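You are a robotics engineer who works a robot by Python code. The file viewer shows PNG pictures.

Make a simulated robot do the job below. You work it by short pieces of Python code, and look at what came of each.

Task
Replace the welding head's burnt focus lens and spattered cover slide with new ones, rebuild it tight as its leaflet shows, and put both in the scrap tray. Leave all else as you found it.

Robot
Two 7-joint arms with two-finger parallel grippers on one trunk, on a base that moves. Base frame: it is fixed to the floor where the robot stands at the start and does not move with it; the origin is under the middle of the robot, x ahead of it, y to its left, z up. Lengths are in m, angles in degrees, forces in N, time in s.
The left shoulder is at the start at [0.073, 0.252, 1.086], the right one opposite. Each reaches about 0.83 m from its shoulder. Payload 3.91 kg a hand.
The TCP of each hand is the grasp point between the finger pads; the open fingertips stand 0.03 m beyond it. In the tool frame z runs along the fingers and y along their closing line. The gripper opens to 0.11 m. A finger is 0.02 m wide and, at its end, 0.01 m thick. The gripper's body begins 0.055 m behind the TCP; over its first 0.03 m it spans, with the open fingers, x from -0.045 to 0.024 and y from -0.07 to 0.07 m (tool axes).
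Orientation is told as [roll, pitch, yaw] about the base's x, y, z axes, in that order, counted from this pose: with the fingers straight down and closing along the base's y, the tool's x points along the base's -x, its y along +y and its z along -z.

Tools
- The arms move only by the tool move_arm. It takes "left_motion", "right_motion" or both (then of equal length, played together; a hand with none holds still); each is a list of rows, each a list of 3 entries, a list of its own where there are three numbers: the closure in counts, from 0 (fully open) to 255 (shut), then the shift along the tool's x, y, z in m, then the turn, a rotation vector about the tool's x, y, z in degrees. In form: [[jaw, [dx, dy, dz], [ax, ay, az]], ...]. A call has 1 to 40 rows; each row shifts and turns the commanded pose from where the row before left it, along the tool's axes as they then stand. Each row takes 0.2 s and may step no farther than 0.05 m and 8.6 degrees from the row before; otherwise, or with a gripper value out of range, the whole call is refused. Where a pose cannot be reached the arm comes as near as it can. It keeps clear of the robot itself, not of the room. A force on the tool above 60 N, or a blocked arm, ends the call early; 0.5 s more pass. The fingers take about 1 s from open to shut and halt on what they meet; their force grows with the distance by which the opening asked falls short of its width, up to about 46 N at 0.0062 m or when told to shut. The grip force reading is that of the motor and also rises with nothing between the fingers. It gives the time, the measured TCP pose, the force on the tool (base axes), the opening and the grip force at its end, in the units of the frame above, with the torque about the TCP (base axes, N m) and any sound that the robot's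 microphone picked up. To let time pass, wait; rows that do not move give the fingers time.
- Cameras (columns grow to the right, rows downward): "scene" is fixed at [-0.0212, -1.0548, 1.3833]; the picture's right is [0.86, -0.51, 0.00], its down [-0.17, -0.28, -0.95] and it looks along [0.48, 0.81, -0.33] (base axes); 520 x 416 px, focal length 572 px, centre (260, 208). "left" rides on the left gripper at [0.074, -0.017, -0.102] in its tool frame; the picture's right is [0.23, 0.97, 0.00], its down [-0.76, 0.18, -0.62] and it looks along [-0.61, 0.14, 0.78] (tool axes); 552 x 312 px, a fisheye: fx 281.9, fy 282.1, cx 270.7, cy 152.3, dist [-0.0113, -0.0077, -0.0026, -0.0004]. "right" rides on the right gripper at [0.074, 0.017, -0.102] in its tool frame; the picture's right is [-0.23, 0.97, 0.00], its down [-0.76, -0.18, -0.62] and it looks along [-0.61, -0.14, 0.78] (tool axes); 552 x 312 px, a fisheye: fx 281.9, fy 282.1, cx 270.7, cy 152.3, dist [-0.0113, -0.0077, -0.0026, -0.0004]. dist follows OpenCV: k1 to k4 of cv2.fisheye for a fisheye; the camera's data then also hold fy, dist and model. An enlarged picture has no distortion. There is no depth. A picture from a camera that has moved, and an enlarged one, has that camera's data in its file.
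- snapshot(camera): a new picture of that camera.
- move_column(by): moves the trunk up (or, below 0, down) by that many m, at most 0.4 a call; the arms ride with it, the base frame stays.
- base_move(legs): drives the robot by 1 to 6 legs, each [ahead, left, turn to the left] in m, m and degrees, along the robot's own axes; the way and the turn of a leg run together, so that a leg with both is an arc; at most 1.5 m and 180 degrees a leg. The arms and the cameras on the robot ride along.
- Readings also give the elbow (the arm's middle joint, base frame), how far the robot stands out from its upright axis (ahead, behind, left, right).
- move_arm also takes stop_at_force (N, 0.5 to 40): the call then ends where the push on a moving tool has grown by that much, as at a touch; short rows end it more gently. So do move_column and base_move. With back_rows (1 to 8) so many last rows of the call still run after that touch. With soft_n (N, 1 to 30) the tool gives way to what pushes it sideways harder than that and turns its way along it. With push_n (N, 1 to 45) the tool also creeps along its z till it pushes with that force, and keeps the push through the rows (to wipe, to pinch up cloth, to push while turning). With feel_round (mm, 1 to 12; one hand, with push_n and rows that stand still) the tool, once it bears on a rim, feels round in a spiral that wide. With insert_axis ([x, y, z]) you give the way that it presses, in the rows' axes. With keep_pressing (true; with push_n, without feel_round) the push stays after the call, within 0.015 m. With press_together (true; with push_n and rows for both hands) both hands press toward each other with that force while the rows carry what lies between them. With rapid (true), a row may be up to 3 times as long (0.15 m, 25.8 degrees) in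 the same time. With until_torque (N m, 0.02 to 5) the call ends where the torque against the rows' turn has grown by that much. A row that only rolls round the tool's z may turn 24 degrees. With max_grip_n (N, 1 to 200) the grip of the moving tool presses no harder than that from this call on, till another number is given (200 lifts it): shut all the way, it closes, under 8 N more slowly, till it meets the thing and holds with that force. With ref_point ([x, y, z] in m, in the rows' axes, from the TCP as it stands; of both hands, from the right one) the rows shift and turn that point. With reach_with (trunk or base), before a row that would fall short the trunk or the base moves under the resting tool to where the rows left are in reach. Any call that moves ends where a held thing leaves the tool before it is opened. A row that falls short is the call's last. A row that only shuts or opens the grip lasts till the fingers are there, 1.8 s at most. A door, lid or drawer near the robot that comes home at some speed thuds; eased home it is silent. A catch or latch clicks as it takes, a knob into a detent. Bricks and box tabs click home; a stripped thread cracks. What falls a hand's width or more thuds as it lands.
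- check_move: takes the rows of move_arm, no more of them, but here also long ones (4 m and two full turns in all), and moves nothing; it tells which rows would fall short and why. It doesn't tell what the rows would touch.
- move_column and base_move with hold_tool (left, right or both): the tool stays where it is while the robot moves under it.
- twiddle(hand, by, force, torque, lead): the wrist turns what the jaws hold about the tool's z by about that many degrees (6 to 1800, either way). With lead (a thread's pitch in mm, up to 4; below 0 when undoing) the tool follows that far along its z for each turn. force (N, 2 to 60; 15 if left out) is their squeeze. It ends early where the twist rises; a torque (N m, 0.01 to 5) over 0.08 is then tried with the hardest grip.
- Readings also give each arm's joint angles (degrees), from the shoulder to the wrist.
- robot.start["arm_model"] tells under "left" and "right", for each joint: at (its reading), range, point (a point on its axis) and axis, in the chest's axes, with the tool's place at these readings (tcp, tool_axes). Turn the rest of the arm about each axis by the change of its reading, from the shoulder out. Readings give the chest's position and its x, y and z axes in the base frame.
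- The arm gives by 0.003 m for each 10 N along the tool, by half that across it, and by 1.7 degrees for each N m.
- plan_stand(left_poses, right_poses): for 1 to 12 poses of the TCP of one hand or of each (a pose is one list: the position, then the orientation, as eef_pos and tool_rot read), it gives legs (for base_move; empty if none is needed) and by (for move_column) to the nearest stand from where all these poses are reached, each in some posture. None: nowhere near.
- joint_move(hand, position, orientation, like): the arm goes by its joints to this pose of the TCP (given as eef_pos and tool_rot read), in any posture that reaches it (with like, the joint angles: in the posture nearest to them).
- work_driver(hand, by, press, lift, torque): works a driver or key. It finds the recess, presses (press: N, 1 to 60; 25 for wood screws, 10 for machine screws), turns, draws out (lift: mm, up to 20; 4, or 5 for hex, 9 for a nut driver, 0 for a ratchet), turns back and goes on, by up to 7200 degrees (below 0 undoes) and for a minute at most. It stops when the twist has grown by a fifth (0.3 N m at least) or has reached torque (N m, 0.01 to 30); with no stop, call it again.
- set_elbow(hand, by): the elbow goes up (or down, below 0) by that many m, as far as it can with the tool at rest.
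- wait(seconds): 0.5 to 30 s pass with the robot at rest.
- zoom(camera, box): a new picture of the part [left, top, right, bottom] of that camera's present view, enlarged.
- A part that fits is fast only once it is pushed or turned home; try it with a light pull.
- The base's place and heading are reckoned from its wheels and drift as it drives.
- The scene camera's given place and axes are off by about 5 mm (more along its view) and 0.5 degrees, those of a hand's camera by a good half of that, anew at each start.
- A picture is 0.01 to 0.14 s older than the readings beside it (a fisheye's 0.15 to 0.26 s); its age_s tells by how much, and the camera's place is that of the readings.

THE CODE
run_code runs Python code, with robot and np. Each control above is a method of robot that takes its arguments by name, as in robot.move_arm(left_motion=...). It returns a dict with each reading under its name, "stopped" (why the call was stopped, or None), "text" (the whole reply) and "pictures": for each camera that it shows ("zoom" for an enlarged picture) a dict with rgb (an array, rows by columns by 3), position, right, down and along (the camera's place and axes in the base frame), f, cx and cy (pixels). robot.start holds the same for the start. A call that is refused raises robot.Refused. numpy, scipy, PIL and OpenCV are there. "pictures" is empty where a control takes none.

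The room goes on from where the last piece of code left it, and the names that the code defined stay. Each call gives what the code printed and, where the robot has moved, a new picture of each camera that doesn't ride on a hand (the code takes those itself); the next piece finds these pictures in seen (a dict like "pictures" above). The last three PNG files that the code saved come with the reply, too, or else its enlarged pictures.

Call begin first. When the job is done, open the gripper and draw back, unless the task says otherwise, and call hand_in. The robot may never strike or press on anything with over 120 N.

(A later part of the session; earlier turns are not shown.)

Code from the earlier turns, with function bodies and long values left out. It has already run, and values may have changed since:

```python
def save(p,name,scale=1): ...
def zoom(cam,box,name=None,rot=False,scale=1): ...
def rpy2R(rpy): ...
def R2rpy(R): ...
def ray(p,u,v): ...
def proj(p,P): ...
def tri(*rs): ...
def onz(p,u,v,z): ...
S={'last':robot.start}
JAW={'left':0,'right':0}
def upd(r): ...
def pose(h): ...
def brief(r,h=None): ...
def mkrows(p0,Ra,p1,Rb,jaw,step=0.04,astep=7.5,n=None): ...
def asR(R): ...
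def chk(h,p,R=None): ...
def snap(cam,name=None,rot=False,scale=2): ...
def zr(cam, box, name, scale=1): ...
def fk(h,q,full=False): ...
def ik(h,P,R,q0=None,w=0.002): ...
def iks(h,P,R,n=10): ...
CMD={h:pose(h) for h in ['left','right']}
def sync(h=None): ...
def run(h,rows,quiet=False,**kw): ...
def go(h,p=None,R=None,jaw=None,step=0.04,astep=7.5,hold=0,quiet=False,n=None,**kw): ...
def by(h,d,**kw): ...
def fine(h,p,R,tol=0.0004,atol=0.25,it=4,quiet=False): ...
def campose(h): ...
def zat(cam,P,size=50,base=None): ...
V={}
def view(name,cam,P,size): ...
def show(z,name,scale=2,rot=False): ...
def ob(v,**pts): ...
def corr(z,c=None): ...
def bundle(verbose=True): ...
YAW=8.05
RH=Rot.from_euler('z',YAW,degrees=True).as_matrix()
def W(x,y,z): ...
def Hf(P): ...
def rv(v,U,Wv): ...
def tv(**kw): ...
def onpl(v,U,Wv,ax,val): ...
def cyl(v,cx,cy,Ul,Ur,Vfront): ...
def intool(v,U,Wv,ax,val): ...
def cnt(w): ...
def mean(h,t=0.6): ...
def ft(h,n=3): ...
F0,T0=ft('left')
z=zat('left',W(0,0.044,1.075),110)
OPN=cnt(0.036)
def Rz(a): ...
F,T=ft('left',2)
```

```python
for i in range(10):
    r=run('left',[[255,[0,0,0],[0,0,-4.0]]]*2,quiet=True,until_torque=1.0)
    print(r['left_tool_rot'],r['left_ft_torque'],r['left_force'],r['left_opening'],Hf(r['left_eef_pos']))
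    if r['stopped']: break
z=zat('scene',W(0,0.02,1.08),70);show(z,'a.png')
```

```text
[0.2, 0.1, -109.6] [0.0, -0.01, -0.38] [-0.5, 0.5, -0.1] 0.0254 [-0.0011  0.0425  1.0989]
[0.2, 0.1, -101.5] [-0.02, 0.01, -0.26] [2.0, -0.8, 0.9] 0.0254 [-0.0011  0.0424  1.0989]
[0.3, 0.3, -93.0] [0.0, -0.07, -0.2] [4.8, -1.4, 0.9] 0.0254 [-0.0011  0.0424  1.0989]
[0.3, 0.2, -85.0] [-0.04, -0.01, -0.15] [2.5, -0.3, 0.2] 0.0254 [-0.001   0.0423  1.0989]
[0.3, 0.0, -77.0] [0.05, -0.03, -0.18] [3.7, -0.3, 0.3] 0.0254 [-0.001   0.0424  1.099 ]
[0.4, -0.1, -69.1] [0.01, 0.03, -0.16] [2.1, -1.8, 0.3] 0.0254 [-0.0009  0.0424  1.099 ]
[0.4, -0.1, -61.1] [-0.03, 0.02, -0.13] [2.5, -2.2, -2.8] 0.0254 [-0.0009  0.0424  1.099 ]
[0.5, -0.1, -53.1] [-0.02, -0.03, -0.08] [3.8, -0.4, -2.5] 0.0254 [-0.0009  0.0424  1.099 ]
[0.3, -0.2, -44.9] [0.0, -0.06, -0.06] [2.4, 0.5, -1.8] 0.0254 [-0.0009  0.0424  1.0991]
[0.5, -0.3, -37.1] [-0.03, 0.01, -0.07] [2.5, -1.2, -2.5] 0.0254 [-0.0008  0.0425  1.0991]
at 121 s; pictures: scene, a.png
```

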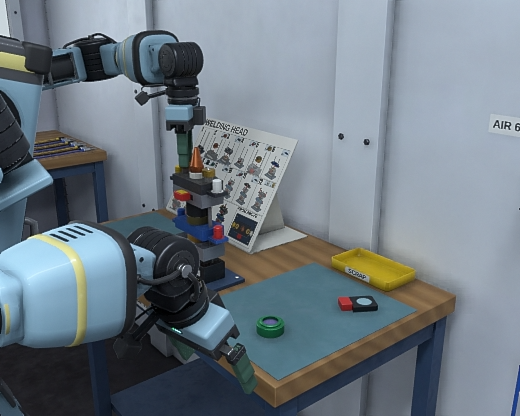

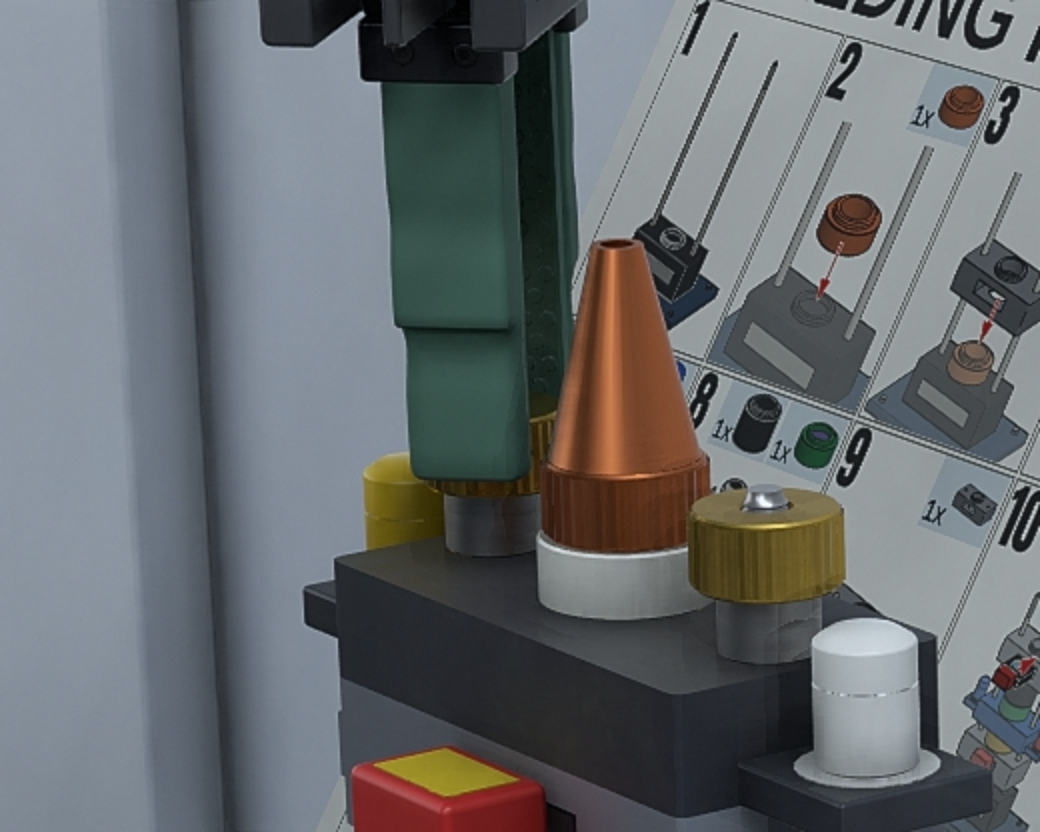

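```python
def roll(h,deg,dz=0,per=20,**kw):
    # deg>0: anticlockwise from above
    n=max(1,int(np.ceil(abs(deg)/per)))
    return run(h,[[JAW[h],[0,0,-dz/n],[0,0,-deg/n]]]*n,quiet=True,**kw)
def yawof(h): return R2rpy(pose(h)[1])[2]
def center(h,P,yaw,tol=0.0008):
    fine(h,P,Rz(yaw),tol=tol,atol=0.6,it=3,quiet=True)
def undo_stroke(Y,z,pull=0.0025,h='left',X=0):
    go(h,jaw=OPN,hold=1,quiet=True)
    roll(h,(YAW-90-48)-R2rpy(CMD[h][1])[2])
    center(h,W(X,Y,z),YAW-90-48)
    go(h,jaw=255,hold=2,max_grip_n=25,quiet=True)
    r=roll(h,96,dz=0.0003,per=16,until_torque=0.6)
    F=mean(h,0.5);z0=pose(h)[0][2];T=r[h+'_ft_torque']
    by(h,[0,0,pull],hold=2,quiet=True);F1=mean(h,0.5);z1=pose(h)[0][2]
    print('pos',Hf(pose(h)[0]),'F',F,'Tz',T[2],'pull Fz',round(F1[2],1),'rise mm',round((z1-z0)*1000,1),'open',S['last'][h+'_opening'])
    free=F1[2]>-1.2 and z1-z0>0.0015
    if not free: by(h,[0,0,-pull],hold=1,quiet=True)
    return free
NS=1
for i in range(3):
    NS+=1
    if undo_stroke(0.0435,1.099+0.0003*i): print('free');break
else:
    go('left',jaw=OPN,hold=1,quiet=True); roll('left',-48)
z=zat('scene',W(0,0.02,1.08),70);show(z,'a.png')
```

```text
pos [0.0005 0.0418 1.0991] F [ 7.18 -1.14  0.09] Tz 0.0 pull Fz -6.7 rise mm 0.0 open 0.0253
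pos [0.0014 0.0424 1.0985] F [ 5.46 -0.09 -0.19] Tz -0.02 pull Fz -6.8 rise mm 0.1 open 0.0256
pos [-0.0004  0.0452  1.1008] F [0.65 2.15 2.51] Tz -0.02 pull Fz -3.1 rise mm 0.0 open 0.0259
at 152 s; pictures: scene, a.png
```

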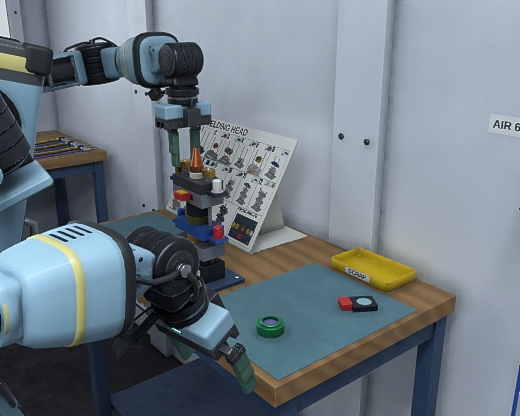

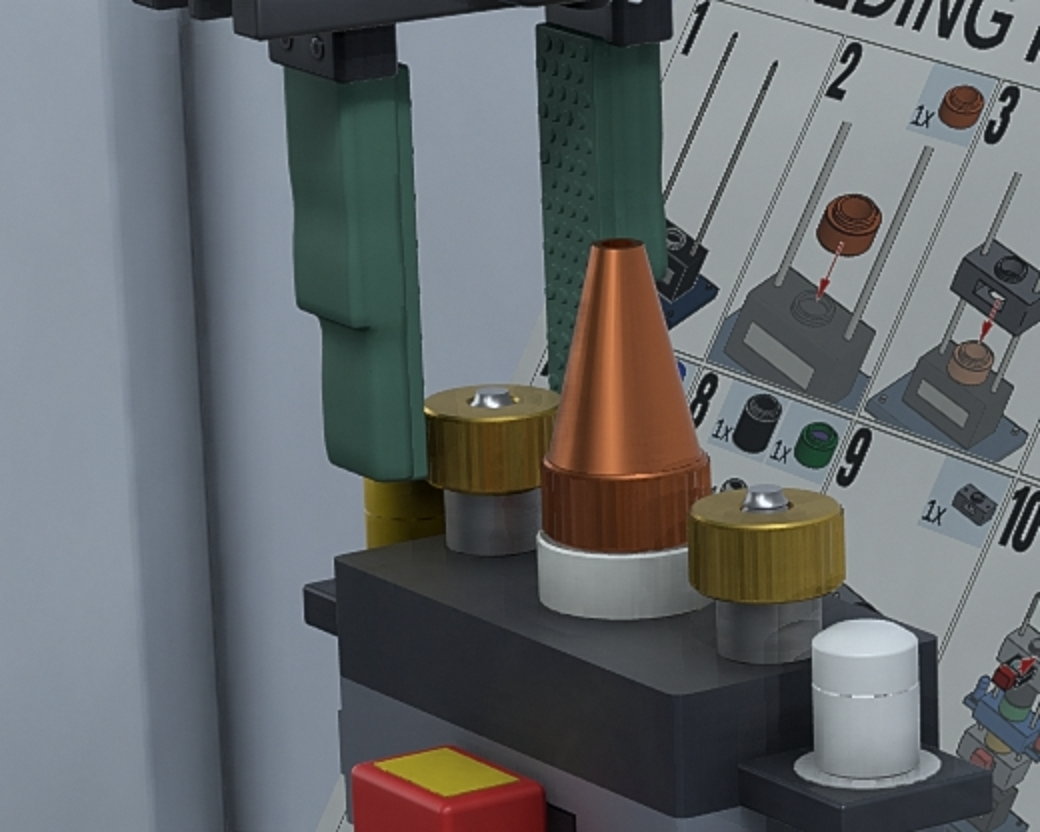

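```python
PITCH=0.00125
def undo_stroke(h='left',pull=0.0025,span=96,verbose=True):
    go(h,jaw=OPN,hold=1,quiet=True)
    roll(h,(YAW-90-span/2)-R2rpy(CMD[h][1])[2],per=24)
    go(h,jaw=255,hold=1,max_grip_n=25,quiet=True)
    Fa=mean(h,0.5)
    r=roll(h,span,dz=PITCH*span/360,per=16,until_torque=0.6)
    F=mean(h,0.5);p0=pose(h)[0];T=r[h+'_ft_torque']
    up=pull+max(0,F[2])*0.0003
    by(h,[0,0,up],hold=2,quiet=True);F1=mean(h,0.5);z1=pose(h)[0][2]
    if verbose: print('pos',Hf(p0),'Fa',Fa,'F',F,'Tz',T[2],'pull Fz',round(F1[2],1),'rise mm',round((z1-p0[2])*1000,1),'open',S['last'][h+'_opening'])
    free=F1[2]>-1.5 and z1-p0[2]>0.0012
    Fm=(F+Fa)/2
    if not free: by(h,[Fm[0]*0.0001,Fm[1]*0.0001,-up],hold=0,quiet=True)
    return free or bool(r['stopped'])
for i in range(8):
    NS+=1
    if undo_stroke(): print('free');break
else:
    go('left',jaw=OPN,hold=1,quiet=True); roll('left',-48)
print(NS)
z=zat('scene',W(0,0.02,1.08),70);show(z,'a.png')
```

```text
pos [-0.0002  0.0436  1.0983] Fa [ 2.51 -1.79 -0.11] F [ 3.16 -1.96 -0.17] Tz -0.02 pull Fz -5.0 rise mm 0.0 open 0.0262
pos [0.0018 0.0429 1.0999] Fa [ 0.02 -0.12  0.35] F [ 2.02 -2.16  0.24] Tz -0.03 pull Fz -6.6 rise mm 0.0 open 0.0258
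pos [-0.0009  0.0461  1.0986] Fa [ 0.09 -0.13 -0.32] F [-2.63  0.65  0.64] Tz -0.03 pull Fz -4.0 rise mm 0.0 open 0.0255
pos [0.002  0.0431 1.1008] Fa [ 0.13  0.06 -0.14] F [ 2.39 -1.32 -0.08] Tz 0.01 pull Fz -3.4 rise mm 0.0 open 0.0255
pos [0.0013 0.0443 1.1016] Fa [-0.01  0.11 -0.21] F [ 2.32 -1.8  -1.77] Tz -0.03 pull Fz -5.8 rise mm 0.1 open 0.0258
pos [0.0009 0.0432 1.1022] Fa [0.33 0.3  0.29] F [ 2.11 -1.16 -0.19] Tz -0.02 pull Fz -4.4 rise mm 0.1 open 0.0261
pos [0.0008 0.0438 1.1049] Fa [ 2.26 -1.5   0.19] F [1.91 2.33 3.32] Tz -0.02 pull Fz -9.0 rise mm 0.1 open 0.0261
pos [0.0019 0.045  1.1034] Fa [-2.66  1.61  0.2 ] F [0.33 0.2  0.11] Tz 0.01 pull Fz -5.9 rise mm 0.1 open 0.0257
12
at 213 s; pictures: scene, a.png
```

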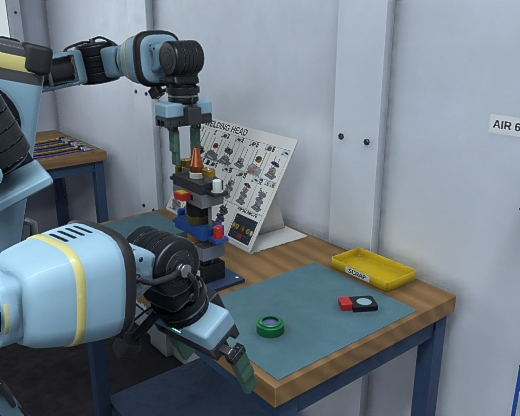

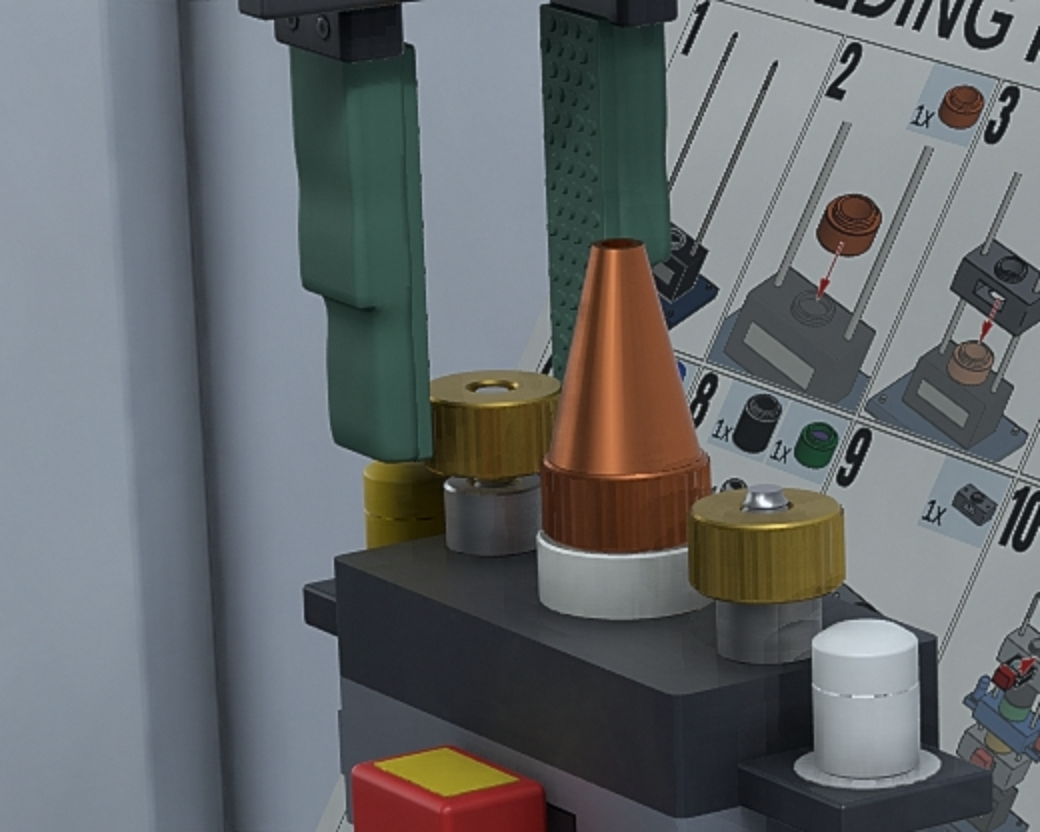

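```python
by('left',[0,0,-0.0015],quiet=True)
for i in range(10):
    NS+=1
    if undo_stroke(): print('free');break
else:
    go('left',jaw=OPN,hold=1,quiet=True); roll('left',-48)
print(NS)
z=zat('scene',W(0,0.02,1.08),70);show(z,'a.png')
```

```text
pos [0.0002 0.0451 1.1028] Fa [-0.84 -0.24 -0.17] F [ 0.12  2.23 -3.55] Tz -0.02 pull Fz -9.1 rise mm 0.0 open 0.0259
pos [0.0011 0.0442 1.1022] Fa [ 2.38 -1.67  0.26] F [ 2.55 -1.97  0.01] Tz 0.03 pull Fz -6.8 rise mm 1.7 open 0.0255
pos [0.0007 0.0437 1.1032] Fa [-0.12 -0.18  0.07] F [-2.56  0.63 -2.87] Tz -0.02 pull Fz -7.6 rise mm 0.0 open 0.026
pos [0.0007 0.0424 1.1043] Fa [0.   0.18 0.68] F [ 0.08 -0.1   0.07] Tz -0.03 pull Fz -0.1 rise mm 2.8 open 0.0261
free
16
at 244 s; pictures: scene, a.png
```

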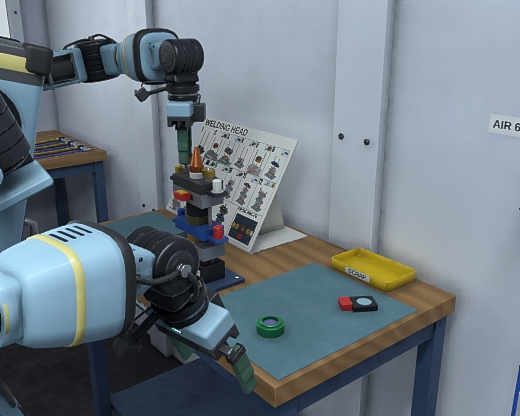

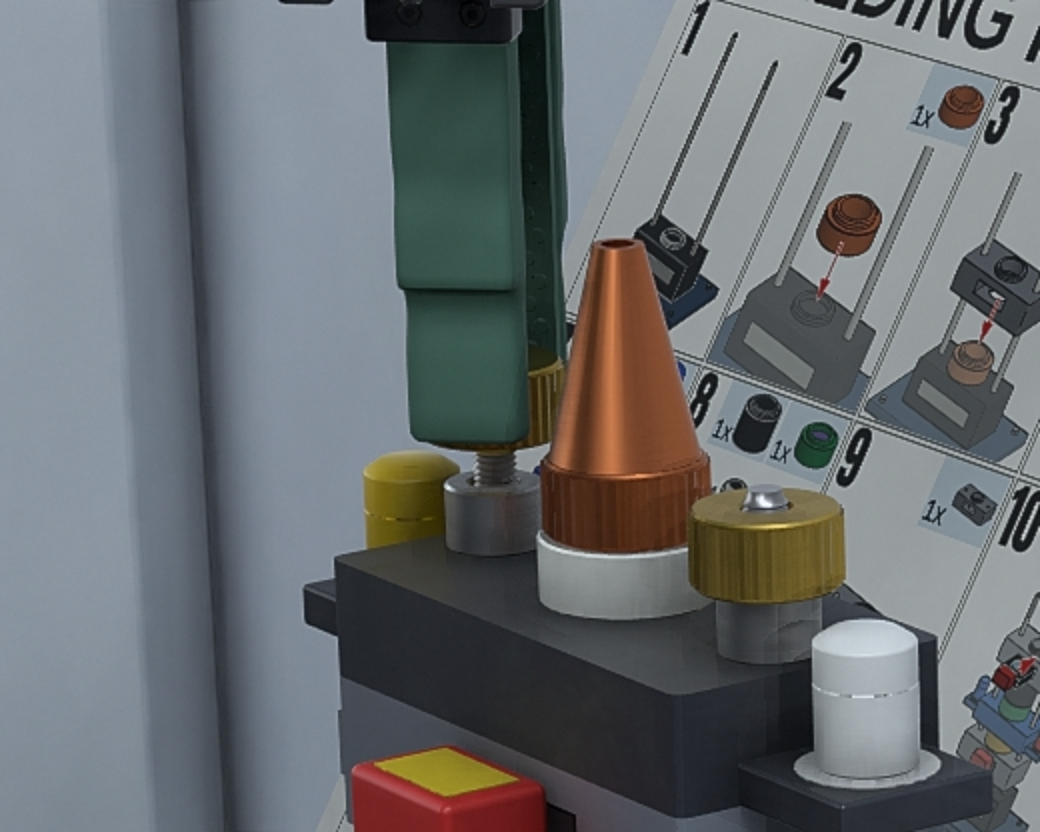

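```python
REC={}
RV=Rz(YAW-90)
def touch(h,d,f=2.5,step=0.0008,**kw):
    r=by(h,d,step=step,stop_at_force=f,quiet=True,**kw) if False else None
    p0,Ra=CMD[h];rows=mkrows(p0,Ra,p0+np.array(d,float),Ra,JAW[h],step)
    st=None
    while rows:
        part=rows[:40];rows=rows[40:]
        r=upd(robot.move_arm(**{h+'_motion':part},stop_at_force=f,**kw))
        if r['stopped']:
            st=r['stopped'];sync(h);break
        p,R=CMD[h];CMD[h]=(p+sum(R@np.array(x[1]) for x in part),R)
    known=('time','left','right','trunk','robot x','stands','chest','stopped in row')
    ex=[l for l in r['text'].split('\n') if not l.startswith(known)]
    print('touch' if st else 'NO touch',Hf(pose(h)[0]),'F',r[h+'_force'],'open',r[h+'_opening'],ex, '' if (st is None or 'as much as was asked' in st) else st)
    return st
touch('left',[0,0,0.014],f=5,step=0.002)
by('left',[0,0,0.05],quiet=True)
go('left',R=RV,quiet=True)
z=zat('left',pose('left')[0]-[0,0,0.025],110);V['nutLheld']=z;show(z,'a.png')
go('left',W(-0.06,0.18,1.17),quiet=True)
go('left',W(-0.06,0.18,0.875),hold=1)
touch('left',[0,0,-0.03])
z=zat('left',pose('left')[0]-[0,0,0.025],160);show(z,'b.png')
```

```text
NO touch [0.0002 0.044  1.12  ] F [0.1, -0.8, 0.1] open 0.0261 [] 
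left pos [0.3623 0.1899 0.8771] rot [-0.1, -0.1, -81.7] F [0.7, -0.7, -0.6] T [0.0, 0.0, -0.01] open 0.0261 grip 21.7 J [84.6, 46.4, -97.3, 118.9, 67.2, -78.1, -6.0]
  >> left joints allow a turn about the tool's z of: [170.0, -200.0]
touch [-0.0609  0.1838  0.8557] F [0.5, 0.3, 0.0] open 0.0261 []
at 258 s; pictures: scene, a.png, b.png
```

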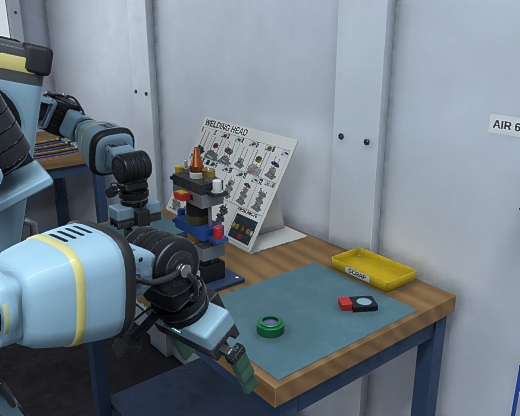

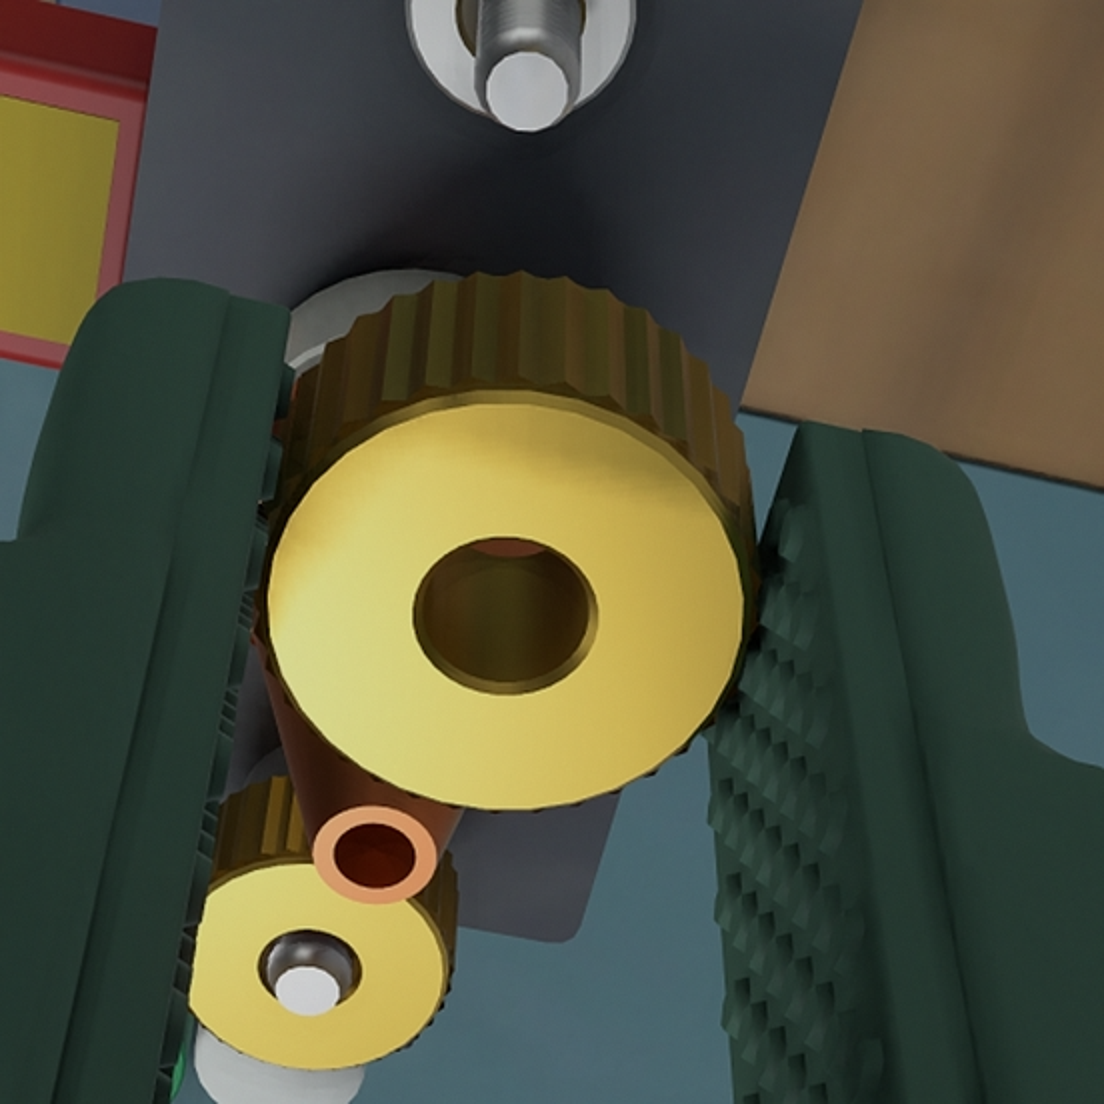

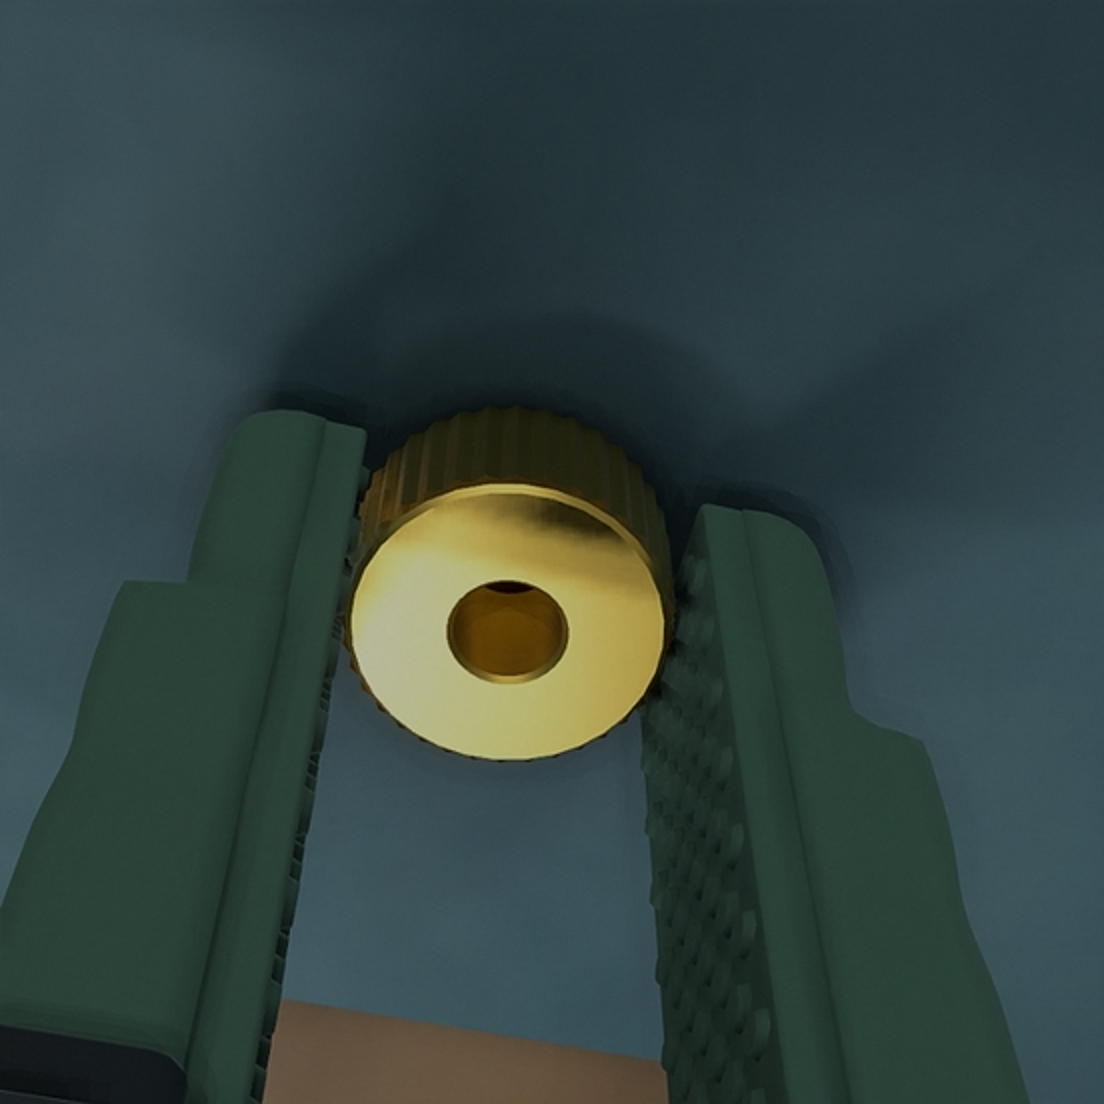

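```python
def release(h,name,w,up=0.06):
    REC[name]=pose(h)
    go(h,jaw=cnt(w),hold=3,quiet=True)
    by(h,[0,0,0.02],step=0.01,quiet=True); by(h,[0,0,up-0.02],quiet=True)
release('left','nutL',0.04)
z=zat('left',REC['nutL'][0]-[0,0,0.021],110);V['nutLdown']=z;show(z,'b.png')
go('left',W(-0.06,0.18,1.17),quiet=True); sync('left')
go('left',W(0,-0.044,1.17),RV,quiet=True)
go('left',W(0,-0.044,1.125),Rz(YAW-90-46),jaw=OPN,hold=1,quiet=True)
center('left',W(0.0003,-0.044,1.122),YAW-90-46)
touch('left',[0,0,-0.024],f=4,step=0.003)
print(Hf(pose('left')[0]),Hf(CMD['left'][0]))
z=zat('scene',W(0,-0.02,1.08),70);show(z,'a.png')
```

```text
NO touch [-0.0001 -0.0432  1.1005] F [0.8, -0.2, 0.7] open 0.0362 [] 
[-0.0001 -0.0432  1.1005] [-0.0002 -0.0425  1.1004]
at 270 s; pictures: scene, b.png, a.png
```

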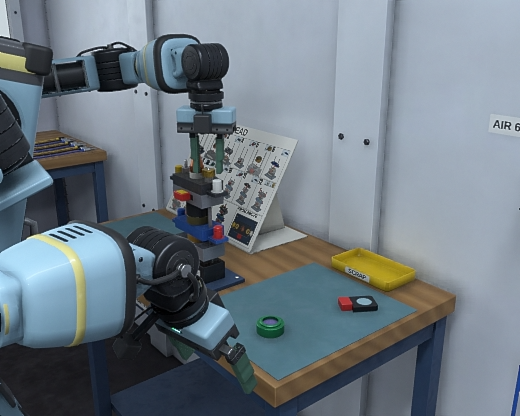

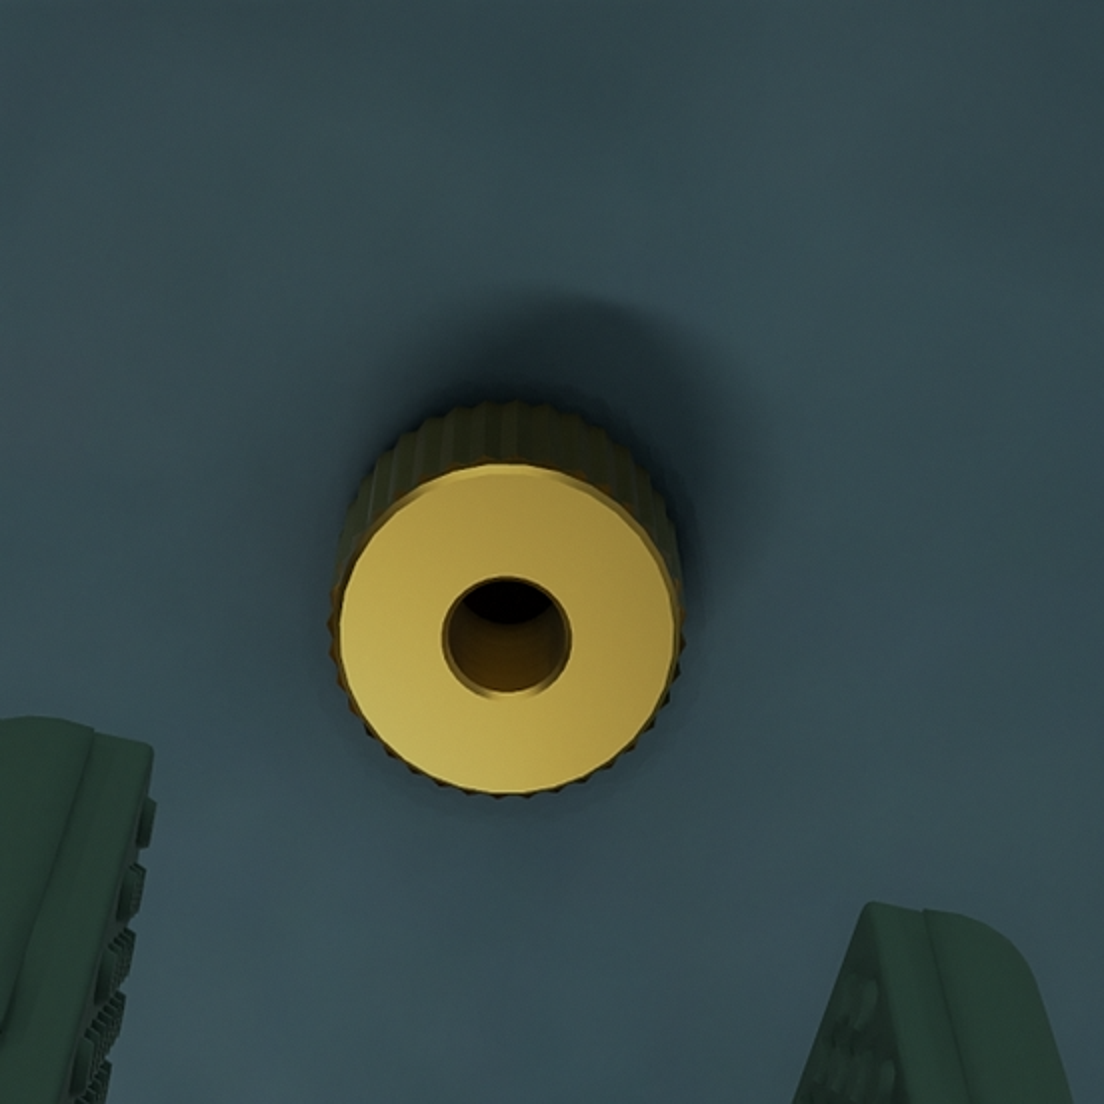

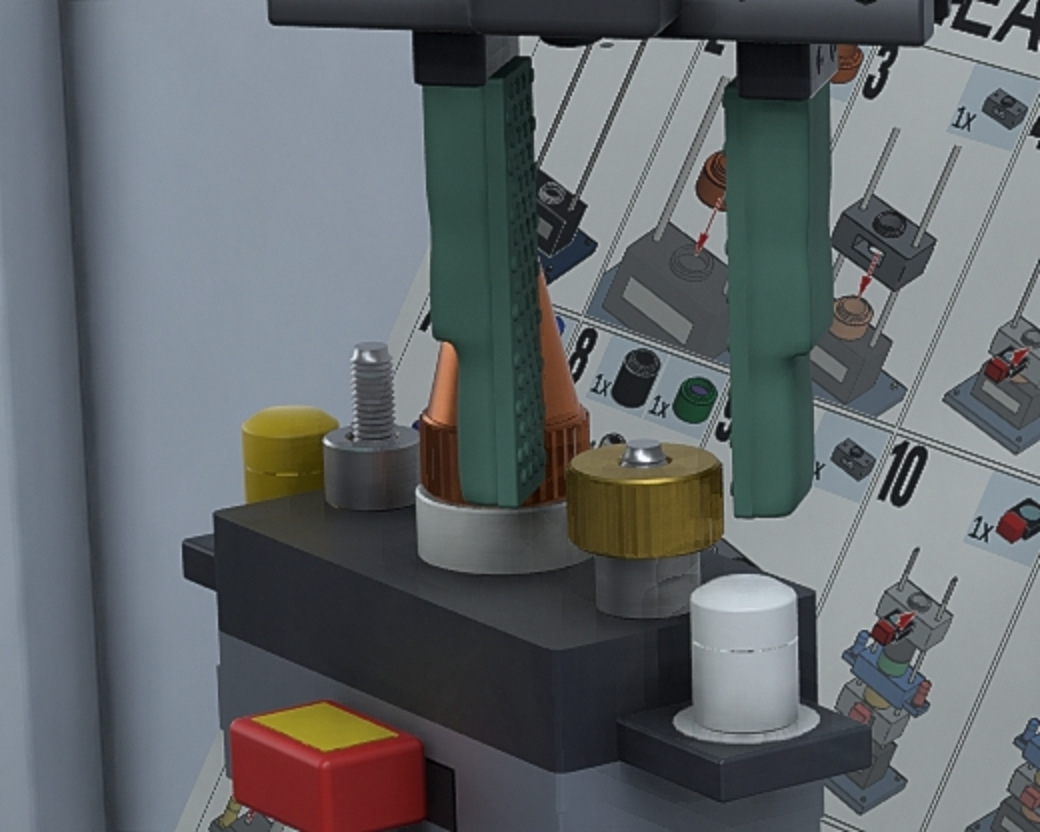

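```python
by('left',RH@np.array([0.0007,-0.0015,-0.0025]),hold=1,quiet=True)
r=go('left',jaw=255,hold=3,max_grip_n=200)
F,T=ft('left',2);print(RH.T@F,T,Hf(pose('left')[0]))
by('left',[F[0]*0.00012,F[1]*0.00012,0],quiet=True)
for i in range(12):
    a=2 if i<4 else 10.5
    r=run('left',[[255,[0,0,0],[0,0,-a/2]]]*2,quiet=True,until_torque=1.0)
    print(r['left_tool_rot'],r['left_ft_torque'],r['left_force'],r['left_opening'],Hf(r['left_eef_pos']))
    if r['stopped']: break
NS=1
z=zat('scene',W(0,-0.02,1.08),70);show(z,'a.png')
```

```text
left pos [ 0.4545 -0.0267  1.0981] rot [-0.2, 0.0, -128.3] F [0.4, -1.5, 0.8] T [-0.02, -0.04, -0.02] open 0.0253 grip 46.0 J [108.4, 7.5, -85.0, 85.1, 93.5, -96.0, -50.4]
  >> left joints allow a turn about the tool's z of: [120.0, -220.0]
[ 0.7031 -0.6701 -0.06  ] [ 0.005 -0.01   0.   ] [ 0.002  -0.045   1.0981]
[-0.4, 0.0, -126.9] [0.04, 0.01, -0.26] [-2.0, 2.9, 1.6] 0.0253 [ 0.0023 -0.045   1.0981]
[-0.3, 0.0, -124.8] [-0.01, -0.03, -0.37] [-0.8, 1.4, 3.0] 0.0253 [ 0.0023 -0.0449  1.098 ]
[-0.2, 0.2, -123.3] [0.03, -0.05, -0.4] [0.5, 0.4, 2.3] 0.0253 [ 0.0022 -0.045   1.098 ]
[-0.2, 0.2, -120.7] [0.04, 0.06, -0.34] [0.2, 2.4, 2.5] 0.0253 [ 0.0022 -0.045   1.098 ]
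[-0.2, 0.2, -110.2] [-0.01, -0.04, -0.25] [-1.2, 4.9, 2.4] 0.0253 [ 0.0021 -0.0451  1.0981]
[-0.4, 0.2, -99.5] [0.0, 0.01, -0.11] [-1.6, 1.2, 2.8] 0.0253 [ 0.0022 -0.045   1.0981]
[-0.4, 0.1, -89.0] [-0.05, -0.03, -0.09] [-1.7, 0.6, 2.3] 0.0253 [ 0.0022 -0.045   1.0981]
[-0.2, 0.2, -78.4] [-0.05, -0.02, -0.09] [-1.8, 2.9, 2.9] 0.0253 [ 0.0022 -0.045   1.0982]
[-0.4, 0.1, -67.9] [0.02, -0.02, -0.08] [-1.6, 2.1, 2.7] 0.0253 [ 0.0022 -0.0449  1.0982]
[-0.3, 0.3, -57.0] [0.02, 0.0, -0.07] [-1.8, 1.1, 5.1] 0.0253 [ 0.0021 -0.0448  1.0982]
[-0.3, 0.2, -46.5] [-0.01, -0.01, -0.04] [-1.5, 2.5, 5.0] 0.0253 [ 0.0021 -0.0448  1.0983]
[-0.3, 0.1, -36.3] [0.01, 0.02, 0.0] [-1.8, 3.6, 5.7] 0.0253 [ 0.0021 -0.0448  1.0983]
at 281 s; pictures: scene, a.png
```

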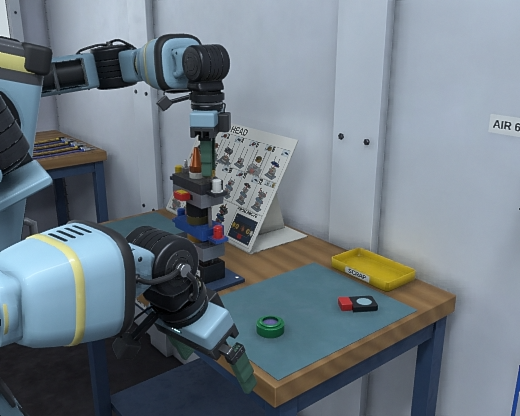

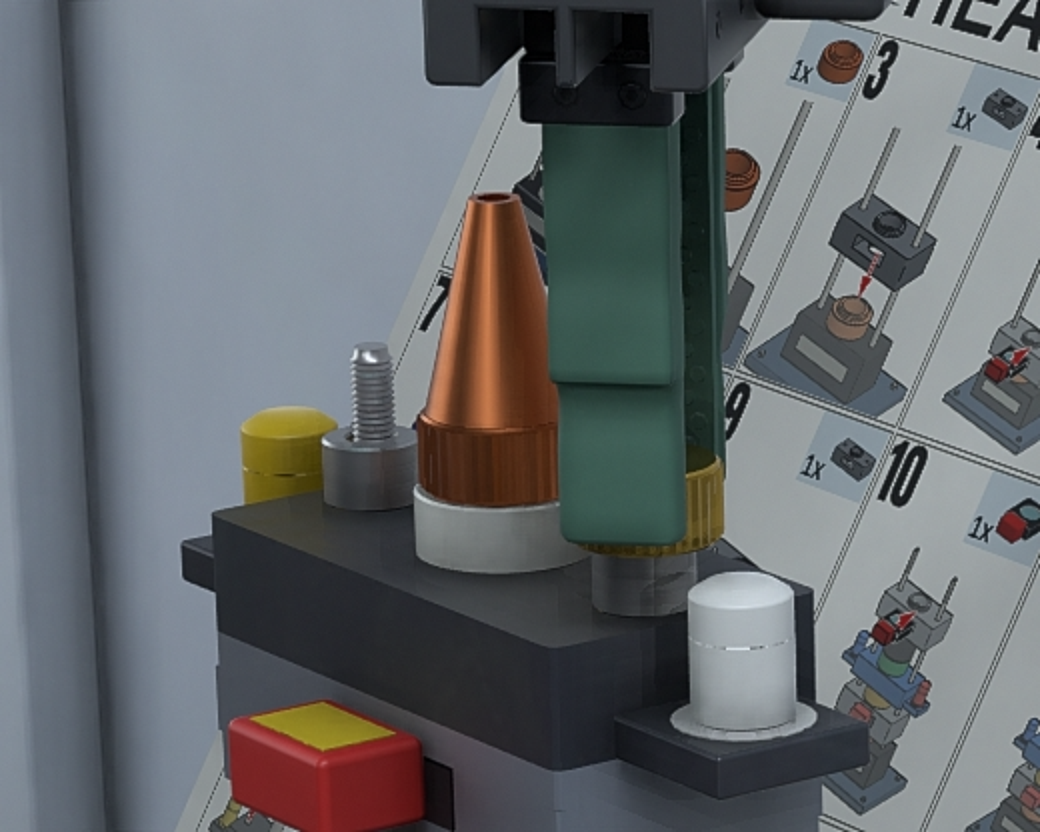

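```python
by('left',[-0.0002,0.0004,0.001],quiet=True)
for i in range(20):
    NS+=1
    if undo_stroke(): print('free');break
print(NS)
z=zat('scene',W(0,-0.02,1.08),70);show(z,'a.png')
```

```text
pos [ 0.0016 -0.0439  1.0986] Fa [-2.13  1.89 -0.13] F [-2.32  1.88 -0.11] Tz -0.02 pull Fz -6.7 rise mm 0.0 open 0.0256
pos [ 0.0015 -0.0446  1.0984] Fa [-0.25  0.13 -0.1 ] F [-0.3   0.08 -3.11] Tz -0.02 pull Fz -9.5 rise mm 0.1 open 0.0256
pos [ 0.0016 -0.0429  1.1001] Fa [ 0.23 -0.22  0.19] F [0.34 0.42 2.7 ] Tz -0.02 pull Fz -9.4 rise mm 0.0 open 0.0262
pos [ 0.0011 -0.0443  1.0997] Fa [-0.19  0.31 -0.01] F [-1.81  2.74 -0.1 ] Tz -0.03 pull Fz -5.9 rise mm 0.0 open 0.026
pos [ 0.0032 -0.0453  1.0997] Fa [ 0.1  -0.05  0.54] F [ 0.44  0.1  -0.07] Tz -0.03 pull Fz -5.5 rise mm 0.0 open 0.0256
pos [ 0.0029 -0.0452  1.1021] Fa [ 2.45 -2.03  0.38] F [-0.3   0.07 -0.15] Tz 0.0 pull Fz -6.4 rise mm 0.0 open 0.0257
pos [ 0.0019 -0.0446  1.1028] Fa [-2.53  1.28 -0.22] F [-0.62 -0.13  0.52] Tz -0.02 pull Fz -5.8 rise mm 0.0 open 0.0258
pos [ 0.0016 -0.0442  1.1023] Fa [-0.08  0.03 -0.44] F [-2.21  2.32 -0.32] Tz -0.03 pull Fz -4.3 rise mm 0.0 open 0.0262
pos [ 0.0002 -0.0437  1.103 ] Fa [-0.17 -0.29  0.17] F [0.05 0.16 2.82] Tz -0.03 pull Fz -6.7 rise mm 0.0 open 0.0259
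pos [ 0.0011 -0.0439  1.1021] Fa [ 2.57 -1.72  0.42] F [-0.03 -0.11  0.  ] Tz -0.03 pull Fz -9.2 rise mm 0.1 open 0.0256
pos [ 0.0025 -0.0455  1.1032] Fa [-1.39 -2.09 -0.07] F [0.11 0.08 0.8 ] Tz -0.02 pull Fz -9.0 rise mm 0.0 open 0.0252
pos [ 0.0015 -0.0437  1.1039] Fa [ 0.13  0.22 -0.16] F [1.06 2.76 0.09] Tz 0.0 pull Fz -5.2 rise mm 0.0 open 0.0257
pos [ 0.0012 -0.0442  1.1042] Fa [ 2.38 -1.95 -0.16] F [-1.33  0.03 -6.52] Tz -0.02 pull Fz -8.5 rise mm 0.2 open 0.0262
pos [ 0.0019 -0.0445  1.1054] Fa [0.28 0.05 0.42] F [-3.5   0.29 -0.33] Tz -0.03 pull Fz -6.6 rise mm 0.0 open 0.026
pos [ 0.0016 -0.0438  1.1072] Fa [ 2.03 -1.79  0.19] F [-0.02  0.22 -0.6 ] Tz 0.02 pull Fz -0.9 rise mm 0.6 open 0.0257
pos [ 0.0011 -0.0444  1.1062] Fa [-0.03 -0.02  0.02] F [ 1.79 -0.19  0.03] Tz 0.01 pull Fz -1.1 rise mm 2.5 open 0.0259
free
17
at 402 s; pictures: scene, a.png
```

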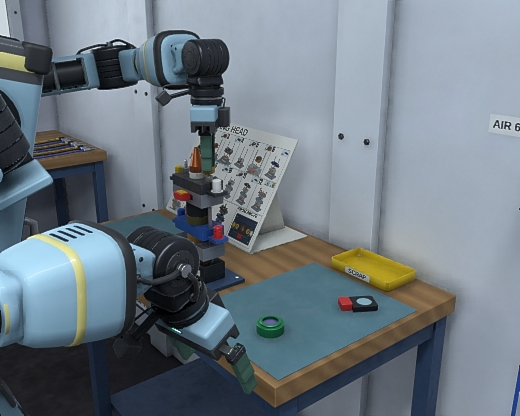

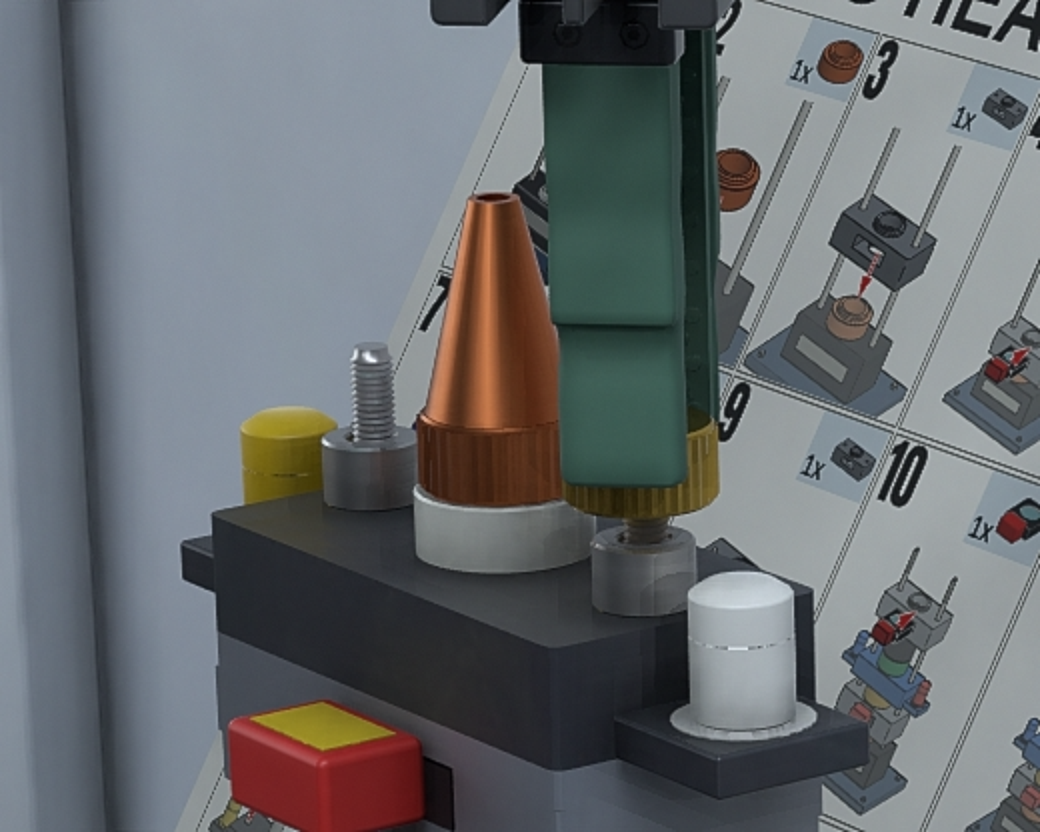

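```python
st=touch('left',[0,0,0.014],f=5,step=0.002)
assert st is None
by('left',[0,0,0.05],quiet=True)
go('left',R=RV,quiet=True)
z=zat('left',pose('left')[0]-[0,0,0.025],110);V['nutRheld']=z;show(z,'a.png')
go('left',W(-0.06,0.18,1.17),quiet=True)
go('left',W(-0.06,0.25,0.875),hold=1)
touch('left',[0,0,-0.03])
release('left','nutR',0.04)
z=zat('left',REC['nutR'][0]-[0,0,0.021],110);V['nutRdown']=z;show(z,'b.png')
go('left',W(-0.06,0.20,1.17),quiet=True); sync('left')
go('left',W(0,-0.044,1.17),RV,jaw=cnt(0.03),quiet=True)
go('left',W(0.0015,-0.0445,1.12),hold=1,quiet=True)
center('left',W(0.0015,-0.0445,1.118),YAW-90)
touch('left',[0,0,1.0865-CMD['left'][0][2]],f=4,step=0.003)
z=zat('scene',W(0,-0.02,1.08),70);show(z,'c.png')
```

```text
NO touch [ 0.0013 -0.046   1.1241] F [0.0, 0.2, -0.5] open 0.0259 [] 
left pos [0.3546 0.2567 0.8772] rot [-0.2, 0.3, -81.9] F [0.5, 0.1, -0.3] T [-0.01, -0.02, 0.01] open 0.0259 grip 21.9 J [83.6, 57.6, -96.9, 121.6, 67.2, -75.9, -14.3]
  >> left joints allow a turn about the tool's z of: [160.0, -190.0]
touch [-0.0585  0.2498  0.8608] F [-0.4, -0.4, -0.3] open 0.0259 [] 
NO touch [ 0.0023 -0.046   1.0873] F [-0.2, -0.4, 0.0] open 0.0307 []
at 428 s; pictures: scene, a.png, b.png, c.png
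```

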